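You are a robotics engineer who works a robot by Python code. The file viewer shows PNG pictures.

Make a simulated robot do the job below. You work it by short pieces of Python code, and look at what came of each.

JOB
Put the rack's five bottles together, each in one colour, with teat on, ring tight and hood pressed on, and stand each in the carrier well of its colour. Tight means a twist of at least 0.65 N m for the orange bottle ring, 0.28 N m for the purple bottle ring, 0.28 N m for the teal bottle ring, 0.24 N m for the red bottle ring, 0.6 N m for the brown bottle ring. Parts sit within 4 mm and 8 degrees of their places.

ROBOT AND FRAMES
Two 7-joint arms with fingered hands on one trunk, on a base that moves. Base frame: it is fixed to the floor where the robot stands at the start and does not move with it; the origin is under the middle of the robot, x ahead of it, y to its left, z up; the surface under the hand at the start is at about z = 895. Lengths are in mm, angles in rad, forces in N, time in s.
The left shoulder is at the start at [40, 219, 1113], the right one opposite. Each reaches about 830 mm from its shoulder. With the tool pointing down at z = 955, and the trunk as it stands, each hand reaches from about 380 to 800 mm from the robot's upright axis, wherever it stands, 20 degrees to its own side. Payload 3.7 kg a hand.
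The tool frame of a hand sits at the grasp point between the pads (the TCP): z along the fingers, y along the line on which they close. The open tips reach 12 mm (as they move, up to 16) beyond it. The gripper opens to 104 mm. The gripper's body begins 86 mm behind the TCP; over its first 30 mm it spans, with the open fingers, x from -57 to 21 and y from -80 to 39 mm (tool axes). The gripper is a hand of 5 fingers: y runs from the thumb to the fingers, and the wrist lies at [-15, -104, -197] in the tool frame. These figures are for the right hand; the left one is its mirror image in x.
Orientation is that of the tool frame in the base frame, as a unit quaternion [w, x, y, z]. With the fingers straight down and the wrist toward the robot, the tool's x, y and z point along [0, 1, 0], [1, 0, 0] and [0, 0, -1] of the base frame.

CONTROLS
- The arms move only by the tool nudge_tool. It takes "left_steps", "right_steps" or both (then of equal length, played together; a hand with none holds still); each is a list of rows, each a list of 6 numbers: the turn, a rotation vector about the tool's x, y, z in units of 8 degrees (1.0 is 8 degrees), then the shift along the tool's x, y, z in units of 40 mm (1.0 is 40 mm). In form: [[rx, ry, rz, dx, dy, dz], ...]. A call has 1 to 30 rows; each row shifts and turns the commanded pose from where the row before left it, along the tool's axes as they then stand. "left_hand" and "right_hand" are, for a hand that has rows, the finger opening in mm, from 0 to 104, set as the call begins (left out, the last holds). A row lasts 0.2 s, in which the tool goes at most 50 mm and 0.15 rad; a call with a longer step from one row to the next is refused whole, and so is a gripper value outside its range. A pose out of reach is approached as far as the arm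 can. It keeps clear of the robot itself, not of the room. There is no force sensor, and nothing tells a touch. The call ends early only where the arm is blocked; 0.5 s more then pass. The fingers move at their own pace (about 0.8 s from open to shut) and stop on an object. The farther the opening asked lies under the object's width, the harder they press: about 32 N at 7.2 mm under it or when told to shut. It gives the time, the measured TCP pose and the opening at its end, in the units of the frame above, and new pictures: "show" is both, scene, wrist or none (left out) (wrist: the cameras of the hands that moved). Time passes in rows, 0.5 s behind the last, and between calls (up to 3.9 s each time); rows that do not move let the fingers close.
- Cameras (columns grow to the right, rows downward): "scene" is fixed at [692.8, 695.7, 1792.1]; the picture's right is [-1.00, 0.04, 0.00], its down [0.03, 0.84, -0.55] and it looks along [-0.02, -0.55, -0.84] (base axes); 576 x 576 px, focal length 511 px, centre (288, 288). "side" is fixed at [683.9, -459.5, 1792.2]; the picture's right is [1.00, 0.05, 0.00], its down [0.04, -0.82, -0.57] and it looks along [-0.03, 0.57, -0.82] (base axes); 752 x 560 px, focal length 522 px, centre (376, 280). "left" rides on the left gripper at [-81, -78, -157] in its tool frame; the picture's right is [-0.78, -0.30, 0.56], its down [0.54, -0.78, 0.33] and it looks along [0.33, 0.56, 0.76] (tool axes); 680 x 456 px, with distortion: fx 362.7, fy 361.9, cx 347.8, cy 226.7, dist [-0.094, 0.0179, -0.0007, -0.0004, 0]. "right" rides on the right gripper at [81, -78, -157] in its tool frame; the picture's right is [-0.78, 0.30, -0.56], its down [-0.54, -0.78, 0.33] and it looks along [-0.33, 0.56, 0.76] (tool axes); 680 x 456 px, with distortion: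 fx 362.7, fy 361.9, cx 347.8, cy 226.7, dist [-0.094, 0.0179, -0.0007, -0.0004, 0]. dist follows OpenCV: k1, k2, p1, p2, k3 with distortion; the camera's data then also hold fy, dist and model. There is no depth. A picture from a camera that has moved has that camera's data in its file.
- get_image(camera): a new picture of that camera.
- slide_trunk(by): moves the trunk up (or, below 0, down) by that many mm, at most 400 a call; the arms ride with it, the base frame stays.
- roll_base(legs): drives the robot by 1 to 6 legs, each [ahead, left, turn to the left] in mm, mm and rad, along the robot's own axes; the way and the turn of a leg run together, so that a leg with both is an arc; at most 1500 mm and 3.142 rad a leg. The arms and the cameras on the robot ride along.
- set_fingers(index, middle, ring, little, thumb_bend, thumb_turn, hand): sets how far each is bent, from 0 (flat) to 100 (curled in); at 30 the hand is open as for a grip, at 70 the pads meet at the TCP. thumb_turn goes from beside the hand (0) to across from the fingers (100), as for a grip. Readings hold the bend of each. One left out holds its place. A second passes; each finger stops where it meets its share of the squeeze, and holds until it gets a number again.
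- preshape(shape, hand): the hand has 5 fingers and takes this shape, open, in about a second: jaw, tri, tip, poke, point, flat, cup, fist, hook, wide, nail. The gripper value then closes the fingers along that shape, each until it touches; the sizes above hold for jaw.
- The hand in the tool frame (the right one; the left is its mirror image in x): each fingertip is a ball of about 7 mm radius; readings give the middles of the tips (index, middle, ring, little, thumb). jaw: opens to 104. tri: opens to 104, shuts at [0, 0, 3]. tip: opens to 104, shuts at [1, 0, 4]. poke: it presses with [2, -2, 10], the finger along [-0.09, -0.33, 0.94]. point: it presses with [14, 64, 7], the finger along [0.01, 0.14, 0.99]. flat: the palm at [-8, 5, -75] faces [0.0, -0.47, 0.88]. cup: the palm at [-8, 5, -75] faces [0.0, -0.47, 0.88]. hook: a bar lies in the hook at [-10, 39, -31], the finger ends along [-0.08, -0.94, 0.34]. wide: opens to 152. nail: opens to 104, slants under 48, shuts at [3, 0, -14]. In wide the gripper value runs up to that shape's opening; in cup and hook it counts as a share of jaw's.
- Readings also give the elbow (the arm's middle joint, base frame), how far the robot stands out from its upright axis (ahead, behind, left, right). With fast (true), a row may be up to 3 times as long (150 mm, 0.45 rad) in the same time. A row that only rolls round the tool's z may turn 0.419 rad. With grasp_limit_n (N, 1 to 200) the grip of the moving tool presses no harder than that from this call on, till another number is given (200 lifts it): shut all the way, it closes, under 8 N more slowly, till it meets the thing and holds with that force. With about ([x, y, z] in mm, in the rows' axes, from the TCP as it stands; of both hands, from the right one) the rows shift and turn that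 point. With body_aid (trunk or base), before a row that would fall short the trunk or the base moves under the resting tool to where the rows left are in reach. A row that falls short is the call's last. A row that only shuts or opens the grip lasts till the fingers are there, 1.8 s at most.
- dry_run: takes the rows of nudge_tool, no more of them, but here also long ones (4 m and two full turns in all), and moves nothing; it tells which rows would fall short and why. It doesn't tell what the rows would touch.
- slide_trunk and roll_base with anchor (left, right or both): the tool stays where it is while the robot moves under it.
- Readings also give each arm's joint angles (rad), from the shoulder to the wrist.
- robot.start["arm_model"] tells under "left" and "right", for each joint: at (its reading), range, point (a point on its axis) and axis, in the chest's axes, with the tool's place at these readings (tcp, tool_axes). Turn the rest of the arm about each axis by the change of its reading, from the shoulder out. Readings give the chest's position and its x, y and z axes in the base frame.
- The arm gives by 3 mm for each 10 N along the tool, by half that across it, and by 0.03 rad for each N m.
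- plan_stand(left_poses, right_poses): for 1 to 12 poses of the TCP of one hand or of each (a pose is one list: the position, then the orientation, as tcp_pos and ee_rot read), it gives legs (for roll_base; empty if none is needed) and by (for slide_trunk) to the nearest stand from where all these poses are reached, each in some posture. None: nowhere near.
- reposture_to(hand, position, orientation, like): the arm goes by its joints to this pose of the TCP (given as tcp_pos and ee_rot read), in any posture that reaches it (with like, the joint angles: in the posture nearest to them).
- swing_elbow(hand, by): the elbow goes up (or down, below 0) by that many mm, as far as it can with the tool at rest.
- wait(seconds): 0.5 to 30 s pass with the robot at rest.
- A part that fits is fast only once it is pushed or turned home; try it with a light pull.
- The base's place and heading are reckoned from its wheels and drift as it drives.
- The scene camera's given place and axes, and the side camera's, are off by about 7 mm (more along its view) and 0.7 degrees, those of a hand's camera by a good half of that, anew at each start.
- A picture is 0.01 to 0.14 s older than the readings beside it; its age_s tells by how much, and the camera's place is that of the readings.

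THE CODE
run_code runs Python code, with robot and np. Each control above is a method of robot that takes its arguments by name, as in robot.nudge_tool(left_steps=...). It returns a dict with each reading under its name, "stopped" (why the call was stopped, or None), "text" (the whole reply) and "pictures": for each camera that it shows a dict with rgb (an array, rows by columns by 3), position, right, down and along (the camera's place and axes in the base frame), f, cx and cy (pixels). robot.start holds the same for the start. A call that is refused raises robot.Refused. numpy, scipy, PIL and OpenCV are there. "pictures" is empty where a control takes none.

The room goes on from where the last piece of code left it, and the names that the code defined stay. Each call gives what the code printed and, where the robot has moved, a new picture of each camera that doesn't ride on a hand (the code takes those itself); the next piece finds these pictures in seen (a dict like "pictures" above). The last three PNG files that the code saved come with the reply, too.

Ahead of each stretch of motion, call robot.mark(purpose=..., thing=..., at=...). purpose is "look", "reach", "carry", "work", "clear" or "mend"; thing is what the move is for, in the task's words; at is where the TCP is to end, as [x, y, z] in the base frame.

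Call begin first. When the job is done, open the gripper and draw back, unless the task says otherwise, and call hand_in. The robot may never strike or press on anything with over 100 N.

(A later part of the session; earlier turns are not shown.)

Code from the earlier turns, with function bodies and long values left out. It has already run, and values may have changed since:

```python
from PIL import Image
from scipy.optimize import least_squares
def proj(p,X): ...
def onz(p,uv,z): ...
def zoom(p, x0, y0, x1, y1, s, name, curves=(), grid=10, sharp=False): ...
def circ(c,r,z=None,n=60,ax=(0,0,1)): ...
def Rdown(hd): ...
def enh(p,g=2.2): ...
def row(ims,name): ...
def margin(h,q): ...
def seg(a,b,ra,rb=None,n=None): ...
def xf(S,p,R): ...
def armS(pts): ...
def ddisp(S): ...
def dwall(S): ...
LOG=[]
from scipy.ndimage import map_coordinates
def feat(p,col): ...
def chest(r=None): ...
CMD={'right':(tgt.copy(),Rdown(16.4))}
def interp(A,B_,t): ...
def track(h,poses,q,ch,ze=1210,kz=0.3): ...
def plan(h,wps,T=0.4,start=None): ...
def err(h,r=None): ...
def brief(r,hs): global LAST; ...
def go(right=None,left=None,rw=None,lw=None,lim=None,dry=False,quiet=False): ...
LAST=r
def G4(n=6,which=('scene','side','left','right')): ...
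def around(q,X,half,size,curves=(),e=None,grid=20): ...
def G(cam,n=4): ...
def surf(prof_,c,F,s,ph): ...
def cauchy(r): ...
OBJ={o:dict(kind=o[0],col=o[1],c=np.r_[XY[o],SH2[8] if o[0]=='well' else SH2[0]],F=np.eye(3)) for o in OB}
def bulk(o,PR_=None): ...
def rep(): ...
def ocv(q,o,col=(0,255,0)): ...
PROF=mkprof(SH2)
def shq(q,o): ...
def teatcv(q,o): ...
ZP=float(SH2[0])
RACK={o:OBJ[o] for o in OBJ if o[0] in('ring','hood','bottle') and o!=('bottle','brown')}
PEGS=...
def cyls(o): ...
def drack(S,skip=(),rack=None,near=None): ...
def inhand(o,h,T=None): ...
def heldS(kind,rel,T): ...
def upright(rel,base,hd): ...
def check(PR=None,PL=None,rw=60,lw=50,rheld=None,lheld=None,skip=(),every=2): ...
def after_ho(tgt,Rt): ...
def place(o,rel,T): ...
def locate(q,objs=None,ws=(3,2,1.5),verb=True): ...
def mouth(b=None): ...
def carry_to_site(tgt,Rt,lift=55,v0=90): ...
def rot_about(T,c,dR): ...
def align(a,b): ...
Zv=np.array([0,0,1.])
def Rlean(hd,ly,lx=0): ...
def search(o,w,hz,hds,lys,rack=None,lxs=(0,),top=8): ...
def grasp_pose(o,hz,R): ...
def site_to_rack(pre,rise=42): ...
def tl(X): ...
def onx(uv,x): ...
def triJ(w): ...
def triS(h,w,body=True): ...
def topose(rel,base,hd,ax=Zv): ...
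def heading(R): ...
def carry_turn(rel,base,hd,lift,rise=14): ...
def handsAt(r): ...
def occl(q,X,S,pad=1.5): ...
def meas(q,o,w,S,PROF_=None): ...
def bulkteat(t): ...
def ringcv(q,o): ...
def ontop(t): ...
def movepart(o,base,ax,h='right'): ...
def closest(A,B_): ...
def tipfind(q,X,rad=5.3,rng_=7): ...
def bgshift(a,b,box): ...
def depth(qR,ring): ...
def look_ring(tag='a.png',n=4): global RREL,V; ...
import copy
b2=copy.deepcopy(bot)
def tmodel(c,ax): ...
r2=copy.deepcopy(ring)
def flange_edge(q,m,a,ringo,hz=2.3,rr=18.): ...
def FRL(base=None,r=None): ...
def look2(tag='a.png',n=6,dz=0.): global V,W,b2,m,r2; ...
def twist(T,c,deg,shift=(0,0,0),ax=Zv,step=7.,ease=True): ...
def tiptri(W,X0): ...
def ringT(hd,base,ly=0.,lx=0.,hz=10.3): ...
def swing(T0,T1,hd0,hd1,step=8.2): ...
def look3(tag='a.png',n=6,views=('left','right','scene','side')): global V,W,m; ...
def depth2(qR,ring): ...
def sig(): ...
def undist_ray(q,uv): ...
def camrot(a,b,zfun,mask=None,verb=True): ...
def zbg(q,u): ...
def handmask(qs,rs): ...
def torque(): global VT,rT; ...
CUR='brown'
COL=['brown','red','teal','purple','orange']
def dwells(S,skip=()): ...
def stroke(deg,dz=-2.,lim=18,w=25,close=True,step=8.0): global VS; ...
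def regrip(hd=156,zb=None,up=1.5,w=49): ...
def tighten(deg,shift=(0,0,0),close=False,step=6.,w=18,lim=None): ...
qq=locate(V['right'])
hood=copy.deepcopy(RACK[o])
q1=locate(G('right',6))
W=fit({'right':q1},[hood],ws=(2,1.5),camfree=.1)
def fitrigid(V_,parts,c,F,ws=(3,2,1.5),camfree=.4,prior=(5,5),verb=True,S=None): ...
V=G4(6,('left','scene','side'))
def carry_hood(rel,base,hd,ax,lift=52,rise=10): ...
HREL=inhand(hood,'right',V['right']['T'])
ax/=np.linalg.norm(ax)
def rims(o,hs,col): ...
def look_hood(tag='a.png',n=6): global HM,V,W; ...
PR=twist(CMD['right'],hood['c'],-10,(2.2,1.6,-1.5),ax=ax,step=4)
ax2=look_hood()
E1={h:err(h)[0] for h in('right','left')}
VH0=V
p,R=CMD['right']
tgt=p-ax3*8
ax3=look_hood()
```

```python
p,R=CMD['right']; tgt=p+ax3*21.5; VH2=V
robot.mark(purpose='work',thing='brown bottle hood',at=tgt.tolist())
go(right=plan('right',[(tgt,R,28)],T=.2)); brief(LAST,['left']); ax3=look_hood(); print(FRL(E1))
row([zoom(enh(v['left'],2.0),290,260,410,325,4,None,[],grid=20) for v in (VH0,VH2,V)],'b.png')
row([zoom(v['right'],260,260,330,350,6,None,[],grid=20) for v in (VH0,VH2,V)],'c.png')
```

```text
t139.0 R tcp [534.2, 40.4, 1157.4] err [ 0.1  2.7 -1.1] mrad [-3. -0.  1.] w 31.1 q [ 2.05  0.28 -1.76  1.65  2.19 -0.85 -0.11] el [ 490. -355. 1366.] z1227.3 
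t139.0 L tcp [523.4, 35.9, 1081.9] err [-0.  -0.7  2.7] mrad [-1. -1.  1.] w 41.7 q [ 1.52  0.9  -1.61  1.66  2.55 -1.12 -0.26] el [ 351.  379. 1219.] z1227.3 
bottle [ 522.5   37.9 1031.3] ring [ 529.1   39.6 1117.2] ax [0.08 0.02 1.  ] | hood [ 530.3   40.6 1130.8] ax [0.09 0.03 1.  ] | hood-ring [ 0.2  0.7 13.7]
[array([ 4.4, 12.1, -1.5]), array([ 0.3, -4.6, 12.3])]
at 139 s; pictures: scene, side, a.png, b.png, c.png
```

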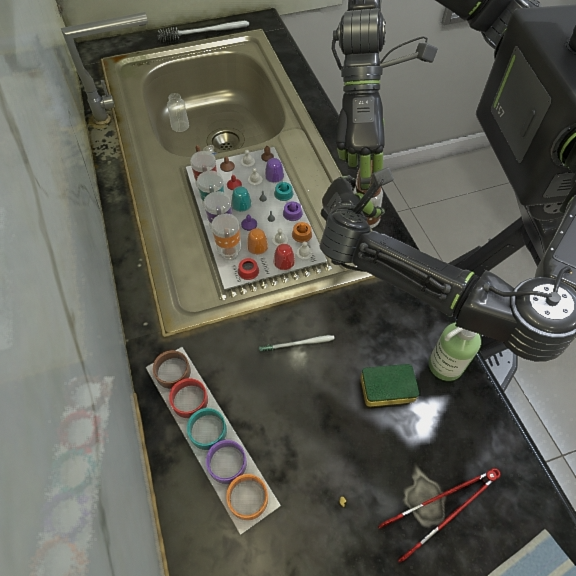

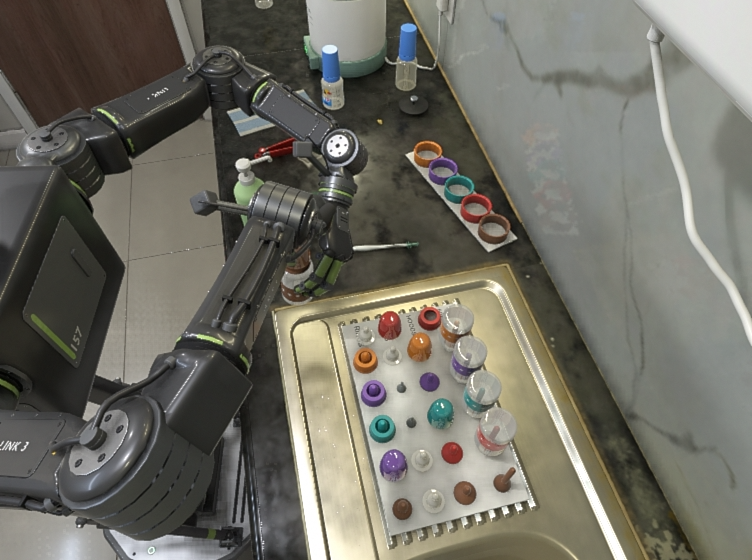

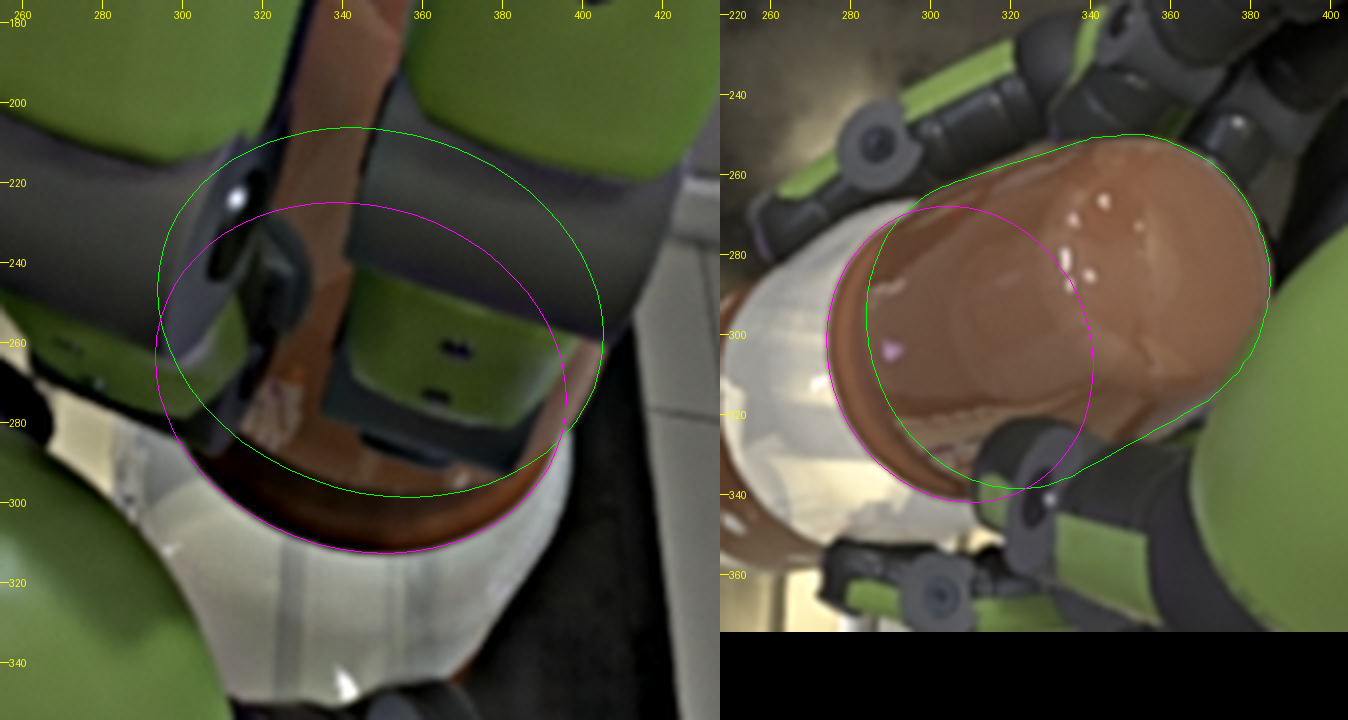

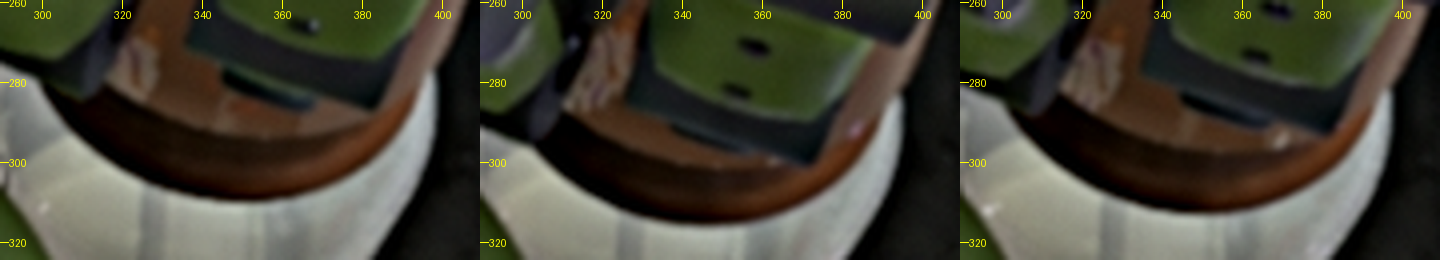

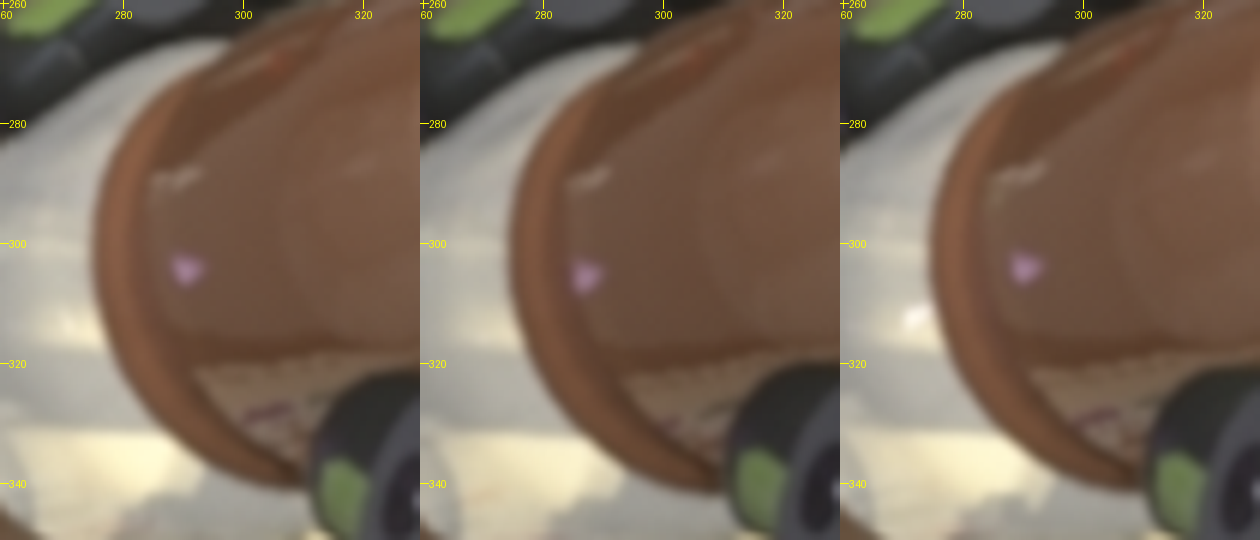

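```python
print([(np.round(c_[0],1).tolist(),c_[1:]) for c_ in PEGS])
def pegr(q,c,col,rr):
    f=feat(q,col); out=[]
    for ph in np.radians(np.arange(0,360,10)):
        rs=np.arange(rr-6,rr+6,.1); X=np.r_[c[:2],ZP+.5]+rs[:,None]*np.array([np.cos(ph),np.sin(ph),0]); uv=proj(q,X); g=q['f32'].astype(np.float32)[...,1]
        v=map_coordinates(g,[uv[:,1],uv[:,0]],order=1); d=np.convolve(np.gradient(v),np.ones(7)/7,'same'); out.append(round(rs[5+d[5:-5].argmax()],1))
    return np.array(out)
cen=[c_[0] for c_ in PEGS]
near=lambda x: min(cen,key=lambda c_:np.linalg.norm(c_[:2]-x))
for nm,qx in (('qq',qq),('q1',q1)):
    c=near(onz(qq,(243,232),ZP)[:2]); print(nm,'red hood peg',c,pegr(qx,c,'red',19))
c=near(onz(qq,(352,270),ZP)[:2]); print('bottle peg',c,pegr(qq,c,'brown',13))
q=V['side']
for uv in ((402,509),(465,493),(452,454)):
    c=near(onz(q,uv,ZP+3)[:2]); o_=pegr(q,c,'brown',18); print(c,np.median(o_),o_)
row([around(q,np.r_[near(onz(q,(440,490),ZP)[:2])[:2],ZP],110,900,[],e=1.)],'a.png')
```

```text
[([806.1, 20.4, 0.0], (5, 905.2415122511071, 985.2415122511071, 5)), ([806.1, 20.4, 0.0], (14, 905.2415122511071, 919.2415122511071, 6)), ([694.7, -13.3, 0.0], (8.5, 905.2415122511071, 931.2415122511071, 2)), ([744.8, 1.9, 0.0], (17, 905.2415122511071, 921.2415122511071, 6)), ([744.8, 1.9, 0.0], (5, 905.2415122511071, 937.2415122511071, 4)), ([644.7, -28.4, 0.0], (15, 905.2415122511071, 917.2415122511071, 7)), ([644.7, -28.4, 0.0], (7, 905.2415122511071, 941.2415122511071, 5)), ([825.1, -42.6, 0.0], (5, 905.2415122511071, 985.2415122511071, 5)), ([825.1, -42.6, 0.0], (14, 905.2415122511071, 919.2415122511071, 6)), ([713.7, -76.2, 0.0], (8.5, 905.2415122511071, 931.2415122511071, 2)), ([763.8, -61.1, 0.0], (17, 905.2415122511071, 921.2415122511071, 6)), ([763.8, -61.1,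 0.0], (5, 905.2415122511071, 937.2415122511071, 4)), ([663.7, -91.3, 0.0], (15, 905.2415122511071, 917.2415122511071, 7)), ([663.7, -91.3, 0.0], (7, 905.2415122511071, 941.2415122511071, 5)), ([844.1, -105.6, 0.0], (5, 905.2415122511071, 985.2415122511071, 5)), ([844.1, -105.6, 0.0], (14, 905.2415122511071, 919.2415122511071, 6)), ([732.8, -139.2, 0.0], (8.5, 905.2415122511071, 931.2415122511071, 2)), ([782.8, -124.1, 0.0], (17, 905.2415122511071, 921.2415122511071, 6)), ([782.8, -124.1, 0.0], (5, 905.2415122511071, 937.2415122511071, 4)), ([682.7, -154.3, 0.0], (15, 905.2415122511071, 917.2415122511071, 7)), ([682.7, -154.3, 0.0], (7, 905.2415122511071, 941.2415122511071, 5)), ([863.1, -168.5, 0.0], (5, 905.2415122511071, 985.2415122511071, 5)), ([863.1, -168.5, 0.0], (14, 905.2415122511071, 919.2415122511071, 6)), ([751.8, -202.2, 0.0], (8.5, 905.2415122511071, 931.2415122511071, 2)), ([801.8, -187.0, 0.0], (17, 905.2415122511071, 921.2415122511071, 6)), ([801.8, -187.0, 0.0], (5, 905.2415122511071, 937.2415122511071, 4)), ([701.7, -217.3, 0.0], (15, 905.2415122511071, 917.2415122511071, 7)), ([701.7, -217.3, 0.0], (7, 905.2415122511071, 941.2415122511071, 5)), ([882.1, -231.5, 0.0], (5, 905.2415122511071, 985.2415122511071, 5)), ([882.1, -231.5, 0.0], (14, 905.2415122511071, 919.2415122511071, 6)), ([770.8, -265.1, 0.0], (8.5, 905.2415122511071, 931.2415122511071, 2)), ([820.9, -250.0, 0.0], (17, 905.2415122511071, 921.2415122511071, 6)), ([820.9, -250.0, 0.0], (5, 905.2415122511071, 937.2415122511071, 4)), ([720.7, -280.3, 0.0], (15, 905.2415122511071, 917.2415122511071, 7)), ([720.7, -280.3, 0.0], (7, 905.2415122511071, 941.2415122511071, 5))]
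qq red hood peg [ 801.83 -187.05    0.  ] [18.8 19.2 19.4 20.4 20.1 19.2 19.3 19.  19.1 18.5 18.6 18.7 18.4 18.2 18.1 18.3 18.3 18.7 18.6 18.4 18.5 18.5 18.4 18.5 18.6 18.4 18.2 18.4 17.9 17.9 18.2
 18.2 18.3 18.6 18.8 18.9]
q1 red hood peg [ 801.83 -187.05    0.  ] [19.1 19.1 21.2 24.4 24.3 21.6 19.3 19.4 19.3 19.2 19.  18.7 18.3 18.3 18.3 18.3 18.5 18.5 18.5 18.5 18.6 18.6 18.6 18.7 18.5 18.3 18.4 18.5 18.1 18.1 18.3
 18.3 18.4 18.7 18.9 19. ]
bottle peg [ 882.12 -231.52    0.  ] [15.9 16.6 14.2 13.9 15.  14.4 14.3 13.7 13.5 13.9 14.4 14.5 14.5 14.5 15.1 14.7 15.3 14.6 15.2 14.8 15.  14.9 14.8 14.5 14.3 13.8 13.8 14.  14.  14.4 14.7
 14.6 14.6 14.8 15.8 18.2]
[ 720.72 -280.26    0.  ] 15.9 [15.7 15.9 15.9 16.2 16.3 16.2 16.1 16.3 16.1 16.6 16.6 16.4 16.2 15.9 16.3 15.5 15.5 15.5 16.7 15.3 15.9 15.9 15.7 15.7 15.9 15.9 15.8 16.  16.1 15.9 15.6
 15.8 15.6 15.6 16.  16. ]
[ 820.85 -250.02    0.  ] 18.4 [17.4 18.6 18.6 18.6 18.6 18.5 19.1 18.8 19.  18.5 18.7 18.4 18.4 18.2 17.7 18.3 18.1 18.1 18.8 18.3 18.4 18.5 18.5 18.8 18.4 17.9 18.1 17.7 18.4 18.3 17.9
 18.1 18.1 17.8 18.2 18.3]
[ 801.83 -187.05    0.  ] 18.3 [17.8 19.  18.3 18.6 18.5 19.3 18.8 18.9 18.7 18.2 18.3 18.3 18.4 18.2 18.1 18.2 18.5 18.5 18.3 18.6 18.7 18.4 18.3 18.1 18.3 18.4 18.2 17.7 18.5 18.3 17.9
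 18.2 18.  18.2 18.7 18.8]
at 139 s; pictures: a.png
```

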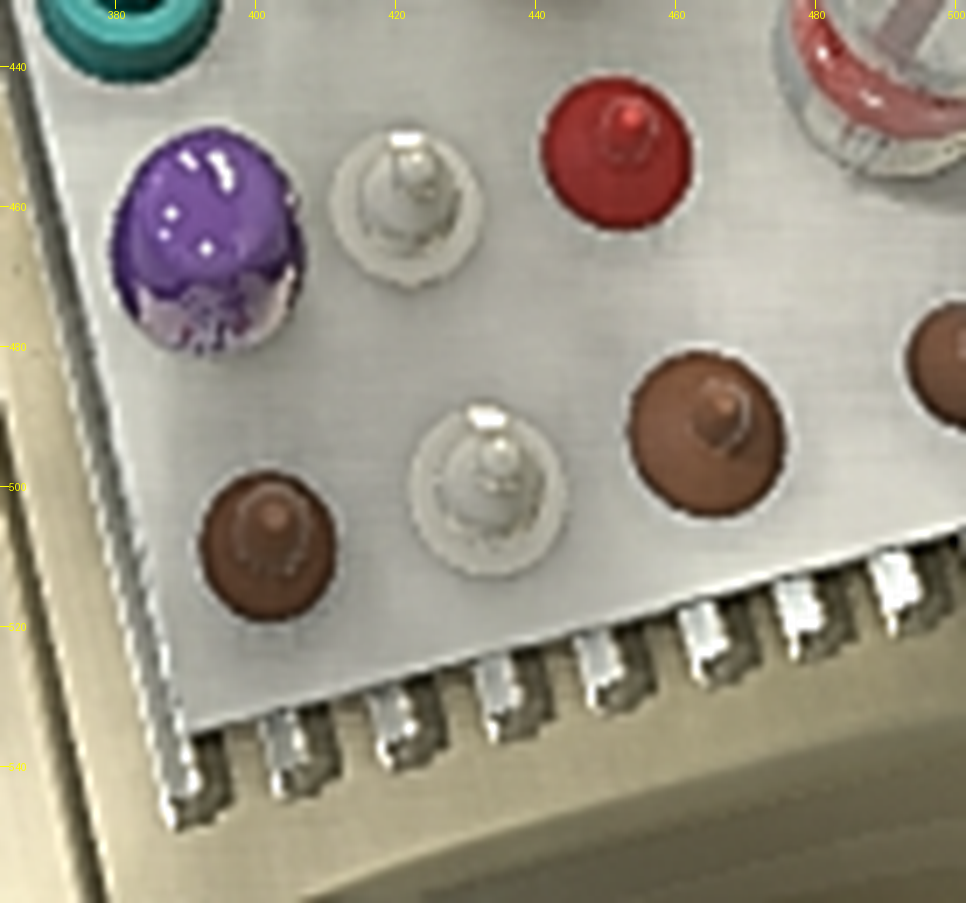

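```python
BREL=inhand(b2,'left',V['left']['T']); print(BREL[0],BREL[1][:,2])
WC={k:np.r_[OBJ[('well',k)]['c'][:2],906.5] for k in COL}; print(WC)
def lwell(col,hd,up): return upright(BREL,WC[col]+[0,0,up],hd)
def L_to_well(col,hd,up=70,via=None,hd0=None):
    p,R=CMD['left']; b0=p+R@BREL[0]; h0=hd0 if hd0 is not None else np.degrees(np.arctan2(R[1,2],R[0,2])); b1=WC[col]+[0,0,up]; wp=[]
    for t,th,tz in ((.12,.22,0),(.35,.5,0),(.65,.78,.1),(.92,.97,.45)):
        b=b0+(b1-b0)*[t,t,tz]+(np.array(via)*np.sin(np.pi*t) if via is not None else 0); T=upright(BREL,b,h0+(hd-h0)*th); wp.append((T[0],T[1],200,.68))
    T=lwell(col,hd,up); return plan('left',wp+[(T[0],T[1],120,.6)])
def Ltrack(PL,kz=0,every=2):
    q_=np.array(LAST['left_joint angles']); ch=chest()
    for i,T in enumerate(PL):
        Q,e,pt=track('left',[T],q_,ch,kz=kz); q_=Q[-1]; S=np.vstack([xf(triS('left',54),*T),heldS('full',BREL,T)])
        if i%every==0 or i==len(PL)-1: print(i,T[0].round(),'hd',round(np.degrees(np.arctan2(T[1][1,2],T[1][0,2]))),'q',q_.round(2),'el',pt[3].round(),'disp',round(ddisp(np.vstack([S,armS(pt)]))),'rack',round(drack(S)[0]),'wall',round(dwall(S)),'mg',round(margin('left',q_)*100),'e',round(e,1))
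PL=L_to_well('brown',-20,70); Ltrack(PL)
```

```text
[39.36 -2.6  31.23] [-0.73  0.02 -0.68]
{'brown': array([903.12, 301.  , 906.5 ]), 'red': array([866.91, 358.34, 906.5 ]), 'teal': array([830.63, 415.54, 906.5 ]), 'purple': array([794.25, 473.1 , 906.5 ]), 'orange': array([757.97, 530.23, 906.5 ])}
0 [ 527.   39. 1079.] hd -143 q [ 1.52  0.91 -1.62  1.66  2.54 -1.1  -0.25] el [ 349.  382. 1217.] disp 75 rack 124 wall 347 mg 32 e 0.0
2 [ 548.   54. 1079.] hd -129 q [ 1.55  1.01 -1.64  1.75  2.47 -0.91 -0.13] el [ 322.  399. 1222.] disp 79 rack 112 wall 363 mg 39 e 0.0
4 [ 578.   73. 1079.] hd -114 q [ 1.61  1.1  -1.7   1.82  2.35 -0.7   0.06] el [ 297.  412. 1230.] disp 83 rack 102 wall 368 mg 52 e 0.0
6 [ 616.   99. 1079.] hd -98 q [ 1.69  1.14 -1.81  1.84  2.16 -0.52  0.34] el [ 286.  417. 1241.] disp 86 rack 97 wall 337 mg 67 e 0.0
8 [ 657.  127. 1079.] hd -83 q [ 1.86  1.11 -2.03  1.85  1.81 -0.34  0.85] el [ 287.  414. 1264.] disp 93 rack 96 wall 293 mg 53 e 0.0
10 [ 705.  160. 1077.] hd -68 q [ 1.97  1.03 -2.2   1.79  1.17 -0.29  1.66] el [ 305.  402. 1286.] disp 103 rack 115 wall 245 mg 37 e 0.0
12 [ 756.  195. 1074.] hd -53 q [ 1.83  0.97 -2.03  1.68  0.85 -0.5   2.05] el [ 328.  392. 1268.] disp 102 rack 132 wall 197 mg 54 e 0.0
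14 [ 814.  236. 1067.] hd -38 q [ 1.74  0.83 -1.97  1.46  0.76 -0.64  2.25] el [ 367.  366. 1258.] disp 103 rack 161 wall 137 mg 60 e 0.0
16 [ 873.  277. 1053.] hd -25 q [ 1.66  0.63 -1.95  1.1   0.8  -0.69  2.31] el [ 411.  322. 1244.] disp 100 rack 197 wall 74 mg 62 e 0.0
18 [ 903.  298. 1031.] hd -21 q [ 1.58  0.5  -1.94  0.81  0.87 -0.63  2.25] el [ 437.  286. 1222.] disp 83 rack 218 wall 40 mg 62 e 0.0
19 [ 907.  301. 1027.] hd -20 q [ 1.56  0.47 -1.94  0.75  0.89 -0.61  2.23] el [ 441.  279. 1218.] disp 79 rack 215 wall 36 mg 62 e 0.0
at 139 s; pictures: none, as the robot has not moved
```

```python
def bottle_pre(col,up=42):
    R=Rdown(16.4); g=np.r_[RACK[('bottle',col)]['c'][:2],990.]-R@[0,-0.6,0]; return (g+[0,0,up],R),(g,R)
def R_to_bottle(col,ax,rise=50):
    pre,_=bottle_pre(col); p,R=CMD['right']; up=(p+ax*rise,R); m_=interp(up,pre,0.5)
    return plan('right',[(up[0],R,110),(np.r_[m_[0][:2]+[-10,-25],up[0][2]-15],m_[1],200),(pre[0]+[0,0,40],pre[1],200),(pre[0],pre[1],120)])
print(RACK[('bottle','red')]['c'],RACK[('bottle','red')]['F'][:,2])
PR=[CMD['right']]+R_to_bottle('red',ax3); PL=[CMD['left']]*5+L_to_well('brown',-20,70)
check(PR,PL,rw=76,lw=54,lheld=('full',BREL),every=1)
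print([r['t'] for r in LOG[:12]])
for r in LOG[:12]: print(r['t'],r['right_tcp_pos'],r['right_grip_width'],r['left_tcp_pos'],r['left_grip_width'])
```

```text
[ 862.79 -168.58 1006.  ] [ 0.  0. -1.]
25 rows
  R-L [4, 8, 16, 28, 35, 44, 63, 98, 131, 162, 191, 220, 230, 234, 242, 250, 259, 274, 284, 283, 288, 296, 300, 303, 305]
  R-rack [228, 233, 247, 261, 259, 247, 225, 207, 193, 171, 147, 122, 101, 80, 59, 40, 26, 20, 20, 20, 20, 20, 20, 20, 20]
  L-rack 95  disp 75  chest 114  mgR 34  mgL 31  ikerr 0
  end R [ 1.83  0.26 -2.23  0.89  1.9  -0.7   0.42] [ 516. -349. 1295.] L [ 1.56  0.47 -1.94  0.75  0.89 -0.61  2.23] [ 441.  279. 1218.]
[1.9, 4.0, 4.9, 10.3, 11.9, 13.2, 15.1, 20.8, 26.3, 28.2, 29.5, 30.8]
1.9 [565.5, -169.0, 1269.8] 103.8 [467.7, 304.8, 1341.2] 103.4
4.0 [723.6, -210.8, 1269.2] 103.8 [581.9, 248.6, 1341.8] 103.4
4.9 [723.0, -211.1, 1270.3] 102.1 [578.6, 250.3, 1342.2] 103.4
10.3 [871.6, -227.8, 1085.5] 102.1 [579.2, 250.1, 1342.3] 103.4
11.9 [879.0, -228.2, 987.7] 78.0 [579.5, 250.2, 1342.3] 103.4
13.2 [879.0, -228.1, 987.9] 44.1 [579.4, 250.2, 1342.2] 103.4
15.1 [878.1, -228.9, 1105.9] 47.1 [579.5, 250.3, 1342.1] 103.4
20.8 [879.0, -227.3, 1105.3] 46.8 [623.0, 162.2, 1139.6] 102.3
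26.3 [599.4, 42.2, 1149.2] 47.4 [623.1, 162.3, 1139.7] 102.3
28.2 [599.6, 42.3, 1148.7] 46.9 [619.9, 67.1, 1152.2] 78.3
29.5 [598.1, 42.1, 1148.8] 46.0 [619.9, 66.8, 1152.4] 42.9
30.8 [598.2, 41.8, 1149.2] 72.5 [619.8, 67.0, 1152.0] 41.8
at 139 s; pictures: none, as the robot has not moved
```

```python
robot.mark(purpose='carry',thing='brown bottle',at=PL[-1][0].tolist())
VH3=V
go(right=PR,left=PL,rw=62)
def asm_place(T):
    place(b2,BREL,T); a=b2['F'][:,2]
    r2['c']=b2['c']+a*86.2; r2['F']=b2['F'].copy(); hood['c']=b2['c']+a*100.; hood['F']=b2['F'].copy()
def look_well(tag='a.png',n=6,ws=(4,3,2,1.5)):
    global V,W,BREL,WL
    V=G4(n,('left','scene','side')); wells=[copy.deepcopy(OBJ[('well',k)]) for k in COL if k not in DONE]
    asm_place(V['left']['T']); r2['hr']=(0,8); r2['nohole']=True
    S=np.vstack([handsAt(LAST),heldS('full',BREL,V['left']['T'])])
    W=fitrigid(V,[(b2,0),(r2,86.2),(hood,100.)],b2['c'].copy(),b2['F'].copy(),ws=ws,prior=(3,3))
    w_=copy.deepcopy(OBJ[('well',CUR)]); a=b2['F'][:,2]; BREL=inhand(b2,'left',V['left']['T'])
    print('base-well',(b2['c']-WC[CUR]).round(1),'BREL',BREL[0].round(1),BREL[1][:,2].round(3))
    wc=lambda q:[(circ(np.r_[OBJ[('well',k)]['c'][:2],933],33.1),(255,255,0)) for k in COL]
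    if tag: row([around(W[k],b2['c']+[0,0,20],130,600,ocv(W[k],b2)+ocv(W[k],hood,(255,0,255))+wc(W[k]),e=1.2) for k in('left','scene','side')],tag)
DONE=[]
look_well()
row([Image.fromarray(V['left']['rgb']),Image.fromarray(G('right',2)['rgb'])],'b.png')
```

```text
t145.7 R tcp [864.0, -167.0, 1032.5] err [0.6 1.4 0.5] mrad [ 0. -3. -2.] w 61.4 q [ 1.81  0.28 -2.16  0.91  1.8  -0.71  0.46] el [ 514. -359. 1293.] z1232.2 
t145.7 L tcp [908.3, 301.3, 1027.2] err [0.8 0.4 0.6] mrad [-3.  1. -3.] w 41.2 q [ 1.52  0.49 -1.81  0.76  0.81 -0.65  2.19] el [ 434.  284. 1210.] z1232.2 
rigid base [907.8 301.9 974.1] axis [-0.04 -0.    1.  ] moved [ 0.6  0.5 -2.6 -2.4 -0.9] sd [0.3 0.3 0.3 0.1 0.2] cost/n 0.074 off [[-0.3, 0.1], [-0.2, 1.0], [1.0, 0.8]]
base-well [ 4.7  0.9 67.6] BREL [39.4 -0.7 35. ] [-0.7   0.   -0.71]
at 146 s; pictures: scene, side, a.png, b.png
```

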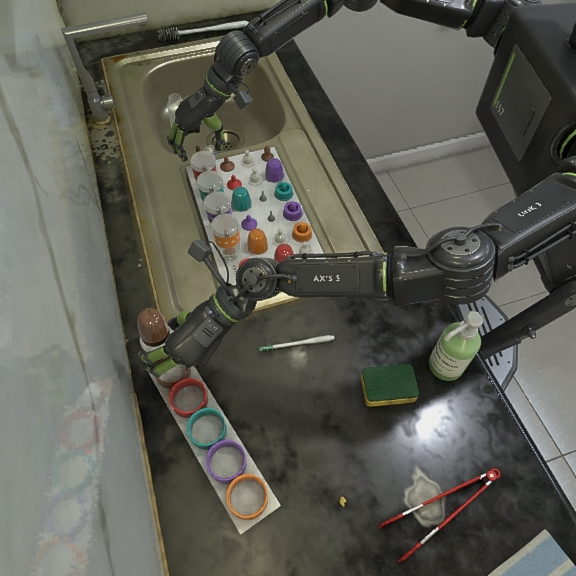

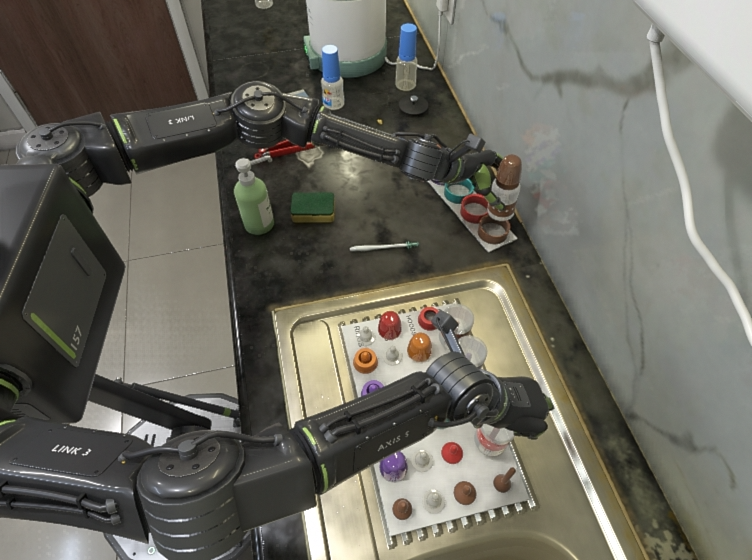

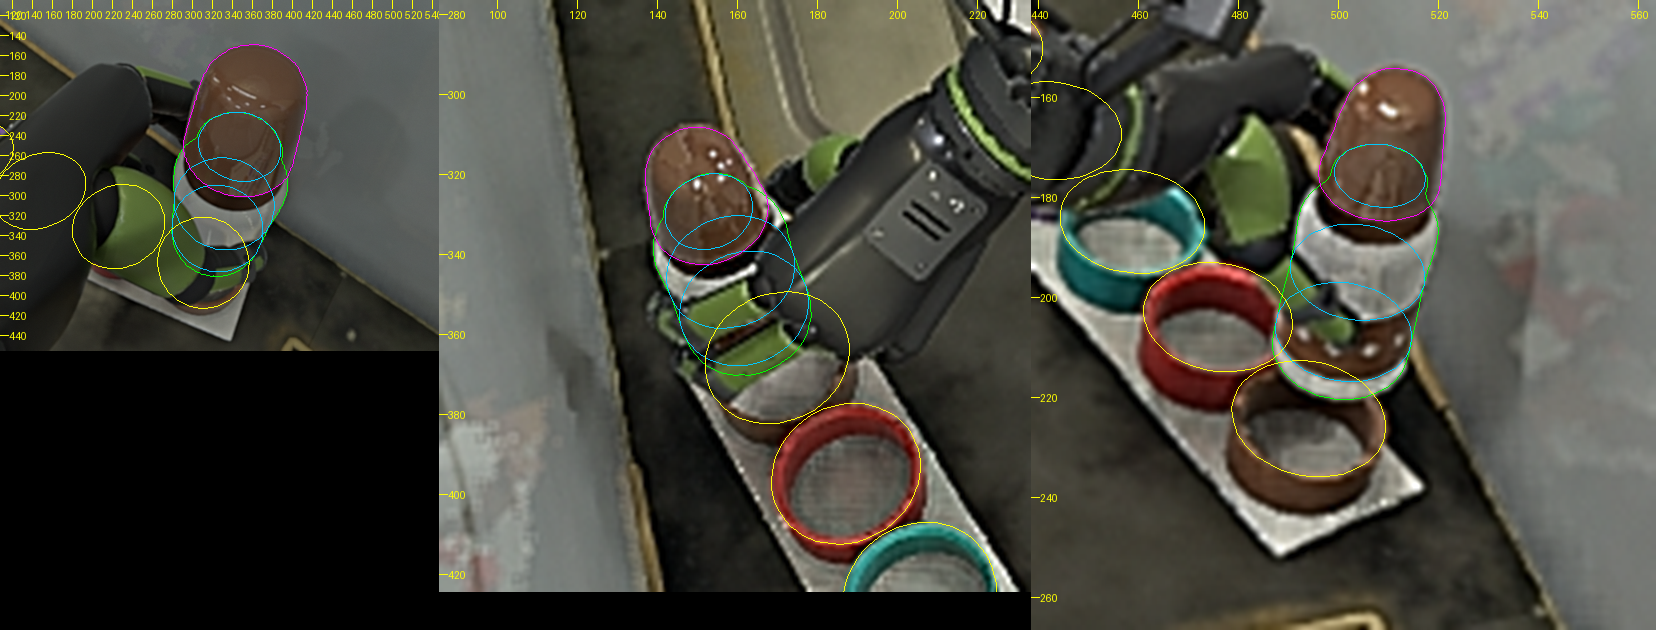

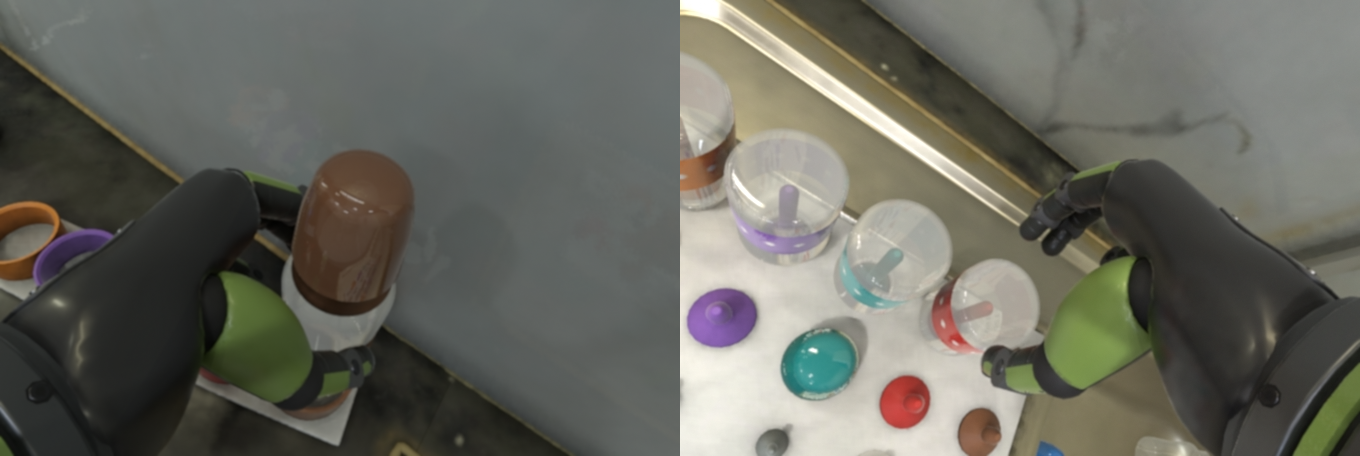

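```python
def camoff(q,objs,S,ws=(2.5,1.5)):
    off=np.zeros(2)
    for w in ws:
        qq_=shq(q,off); Ms=[]
        for o in objs:
            for kd,s,ph,e,n in meas(qq_,o,w,S):
                if len(s): Ms.append((surf(PROF[kd],o['c'],o['F'],s,ph),e,n))
        if not Ms: return off,0
        X,e,n=[np.vstack(a) for a in zip(*Ms)]
        off=least_squares(lambda d:np.r_[.4*cauchy(np.sum((proj(shq(q,d),X)-e)*n,1)/(.2+.1*w)),d/2.],off).x
    return off,len(X)
def look_well(tag='a.png',n=6,ws=(3,2,1.5),half=90):
    global V,W,BREL
    V=G4(n,('left','scene','side')); asm_place(V['left']['T']); r2['hr']=(0,8); r2['nohole']=True
    S=np.vstack([handsAt(LAST),heldS('full',BREL,V['left']['T'])]+[seg(WC[k]+[0,0,30],WC[k]+[0,0,135],29,24) for k in DONE]); wl=[OBJ[('well',k)] for k in COL]; V2={}
    for k in V:
        off,n_=camoff(V[k],wl,S); print(k,'well offset',off.round(2),n_,end='; '); V2[k]=shq(V[k],off) if k!='left' else V[k]
    print()
    W=fitrigid({k:V2[k] for k in('scene','side')},[(b2,0),(r2,86.2),(hood,100.)],b2['c'].copy(),b2['F'].copy(),ws=ws,prior=(3,2),camfree=.05); c1=b2['c'].copy()
    W=fitrigid(V2,[(b2,0),(r2,86.2),(hood,100.)],b2['c'].copy(),b2['F'].copy(),ws=(2,1.5),prior=(3,3),camfree=.2)
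    BREL=inhand(b2,'left',V['left']['T'])
    print('base-well fixed cams',(c1-WC[CUR]).round(1),'all',(b2['c']-WC[CUR]).round(1),'BREL',BREL[0].round(1),BREL[1][:,2].round(3))
    wc=[(circ(np.r_[OBJ[('well',k)]['c'][:2],OBJ[('well',k)]['c'][2]+26.28],33.1),(255,255,0)) for k in COL]
    if tag: row([around(W[k],b2['c']+[0,0,30],half,600,ocv(W[k],b2)+ocv(W[k],hood,(255,0,255))+wc,e=1.2) for k in('left','scene','side')],tag)
look_well()
print(OBJ[('well','brown')])
T=movepart(b2,WC[CUR]+[0,0,31],Zv,'left'); T2=(T[0]-[0,0,31],T[1])
Ltrack([T,T2],every=1); print(dwells(xf(triS('left',54),*T2)),dwells(xf(triS('left',70),*T2)))
```

```text
left well offset [-2.84 -1.4 ] 109; scene well offset [-0.09 -0.05] 273; side well offset [0.27 0.23] 100; 
rigid base [906.4 301.6 975.8] axis [-0.04 -0.01  1.  ] moved [-1.1 -0.6  1.7  0.3 -0.2] sd [0.2 0.3 0.4 0.3 0.4] cost/n 0.064 off [[0.0, 0.0], [0.0, -0.0]]
rigid base [908.1 302.1 974.3] axis [-0.05 -0.    1.  ] moved [ 1.3  0.6 -1.5 -0.4 -0. ] sd [0.2 0.2 0.2 0.1 0.2] cost/n 0.074 off [[-0.2, 0.1], [-0.1, 0.4], [0.5, 0.3]]
base-well fixed cams [ 3.3  0.6 69.3] all [ 5.   1.1 67.8] BREL [39.  -0.5 35. ] [-0.7  -0.   -0.71]
{'kind': 'well', 'col': 'brown', 'c': array([903.12, 301.  , 906.9 ]), 'F': array([[1., 0., 0.],
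       [0., 1., 0.],
       [0., 0., 1.]])}
0 [905. 300. 990.] hd -21 q [ 1.46  0.45 -1.82  0.68  0.85 -0.62  2.16] el [ 445.  272. 1194.] disp 58 rack 200 wall 38 mg 65 e 0.0
1 [905. 300. 959.] hd -21 q [ 1.4   0.41 -1.82  0.6   0.83 -0.56  2.17] el [ 448.  260. 1175.] disp 44 rack 187 wall 38 mg 56 e 0.0
8.468696418889198 10.798840035536678
at 146 s; pictures: a.png
```

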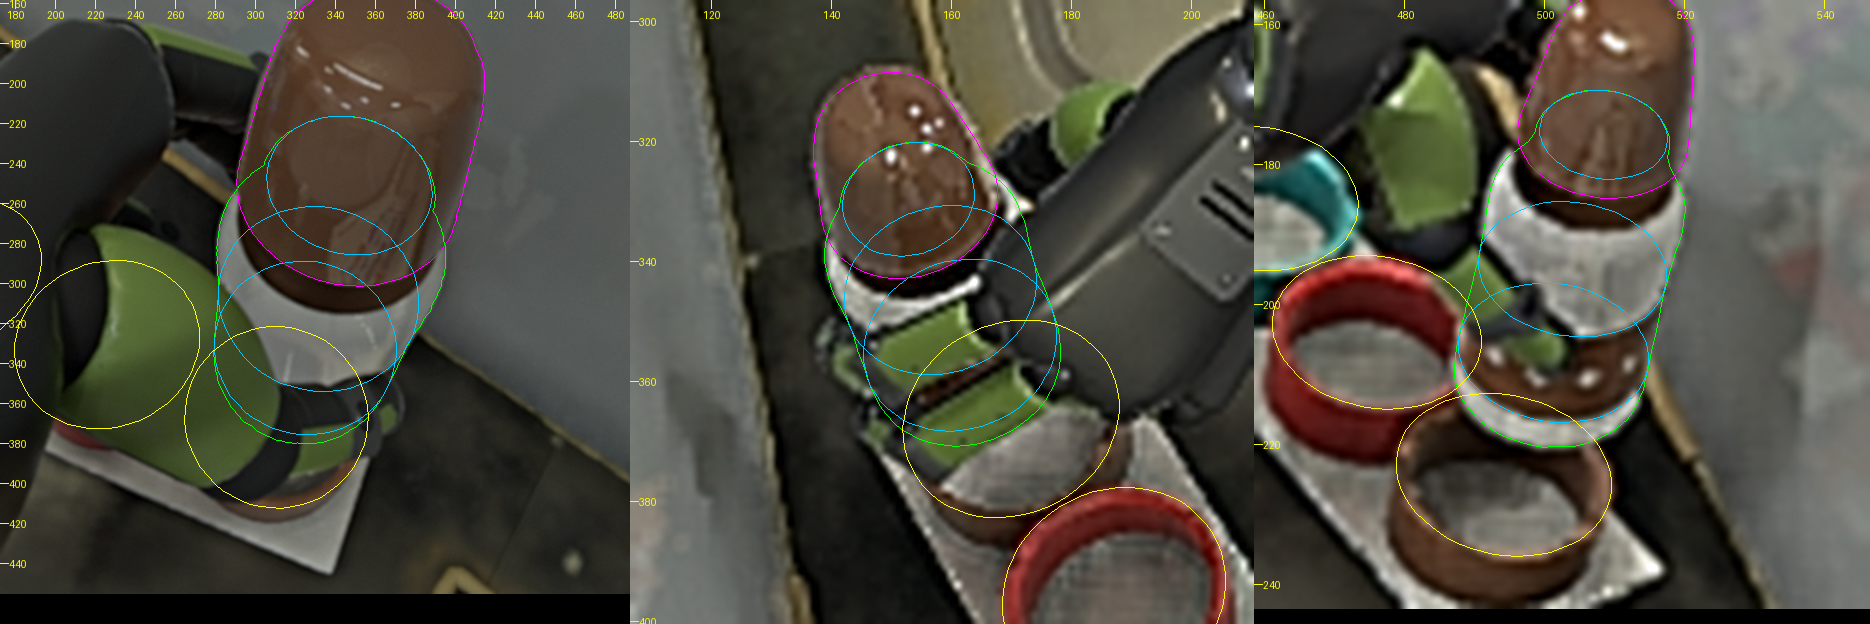

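```python
b2['c']=WC[CUR]+[4.,.7,68.6]
T=movepart(b2,WC[CUR]+[0,0,31],Zv,'left')
robot.mark(purpose='carry',thing='brown bottle',at=T[0].tolist())
go(left=plan('left',[(T[0]+[0,0,14],T[1],60),(T[0],T[1],40)]))
look_well(half=70)
```

```text
t148.1 L tcp [905.9, 299.4, 990.4] err [ 0.  -1.   1.4] mrad [ 1. -2. -4.] w 41.1 q [ 1.45  0.45 -1.79  0.69  0.84 -0.62  2.15] el [ 437.  270. 1192.] z1232.2 
left well offset [-2.49 -0.75] 148; scene well offset [-0.06 -0.1 ] 263; side well offset [0.27 0.09] 93; 
rigid base [901.  299.5 938.7] axis [0. 0. 1.] moved [-0.9 -0.7  1.1  0.2  0.3] sd [0.2 0.3 0.4 0.3 0.4] cost/n 0.052 off [[0.0, 0.0], [0.0, -0.0]]
rigid base [902.3 300.3 937.7] axis [-0. -0.  1.] moved [ 0.9  0.6 -1.  -0.3 -0.3] sd [0.2 0.2 0.2 0.1 0.2] cost/n 0.074 off [[-0.1, 0.1], [-0.0, 0.3], [0.4, 0.1]]
base-well fixed cams [-2.1 -1.5 32.2] all [-0.8 -0.7 31.2] BREL [38.8 -0.5 35.1] [-0.7  -0.   -0.71]
at 148 s; pictures: scene, side, a.png
```

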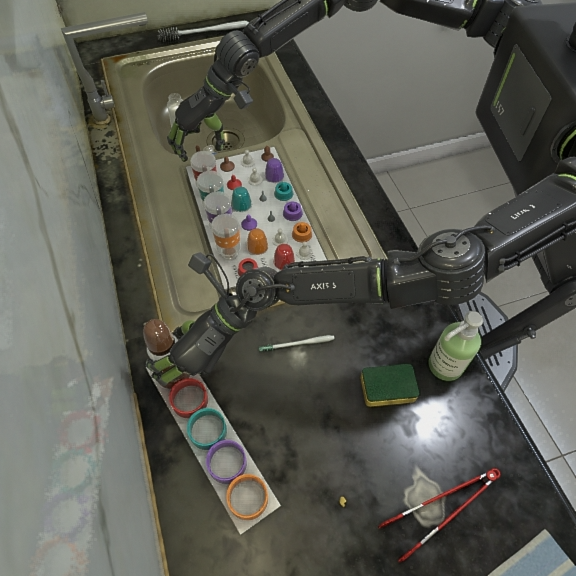

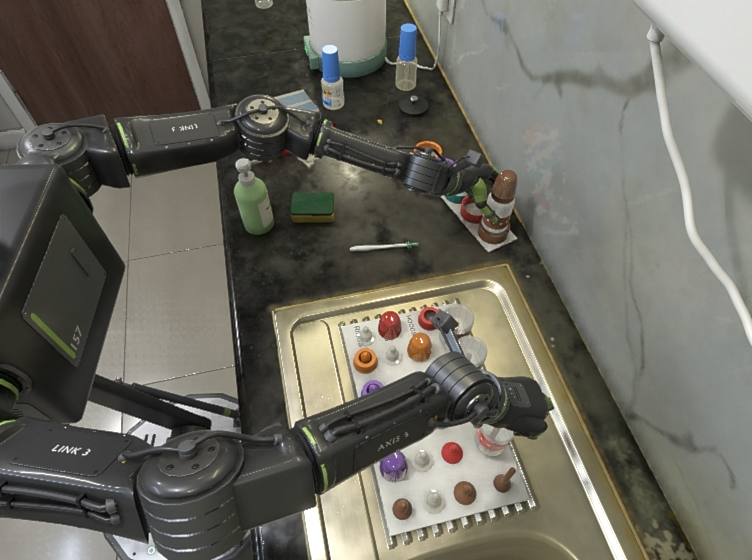

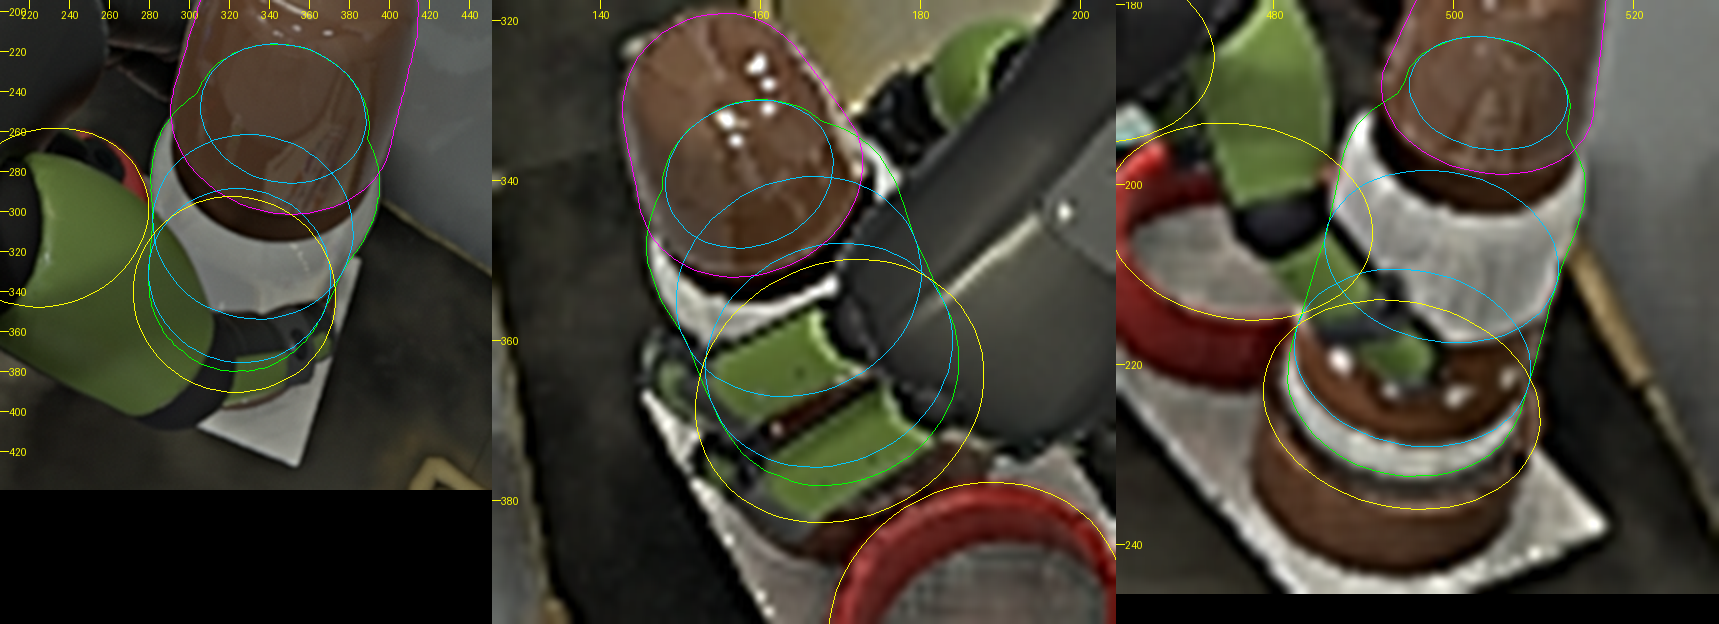

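```python
p,R=CMD['left']; t1=p+[1.5,1.2,-3]; tgt=t1+[0,0,-12]
robot.mark(purpose='carry',thing='brown bottle',at=tgt.tolist())
go(left=plan('left',[(t1,R,15),(tgt,R,30)],T=.2))
look_well(half=70)
```

```text
t149.6 L tcp [906.7, 299.3, 975.1] err [-0.7 -2.3  1.1] mrad [ 1. -0. -2.] w 41.1 q [ 1.42  0.43 -1.78  0.63  0.83 -0.59  2.14] el [ 443.  264. 1183.] z1232.2 
left well offset [-2.   -0.74] 190; scene well offset [-0.06 -0.11] 253; side well offset [0.31 0.02] 94; 
rigid base [902.9 301.9 923.6] axis [-0.   -0.02  1.  ] moved [-0.8  0.5  1.   0.3 -0.8] sd [0.3 0.4 0.4 0.3 0.5] cost/n 0.072 off [[0.0, 0.0], [0.0, -0.0]]
rigid base [904.6 301.2 923.1] axis [-0.01 -0.01  1.  ] moved [ 1.  -0.3 -0.5 -0.8  0.2] sd [0.2 0.2 0.2 0.2 0.2] cost/n 0.076 off [[-0.1, 0.0], [0.0, 0.1], [0.4, 0.2]]
base-well fixed cams [-0.2  0.9 17.1] all [ 1.5  0.2 16.6] BREL [38.1  0.5 35.2] [-0.69 -0.01 -0.72]
at 150 s; pictures: scene, side, a.png
```

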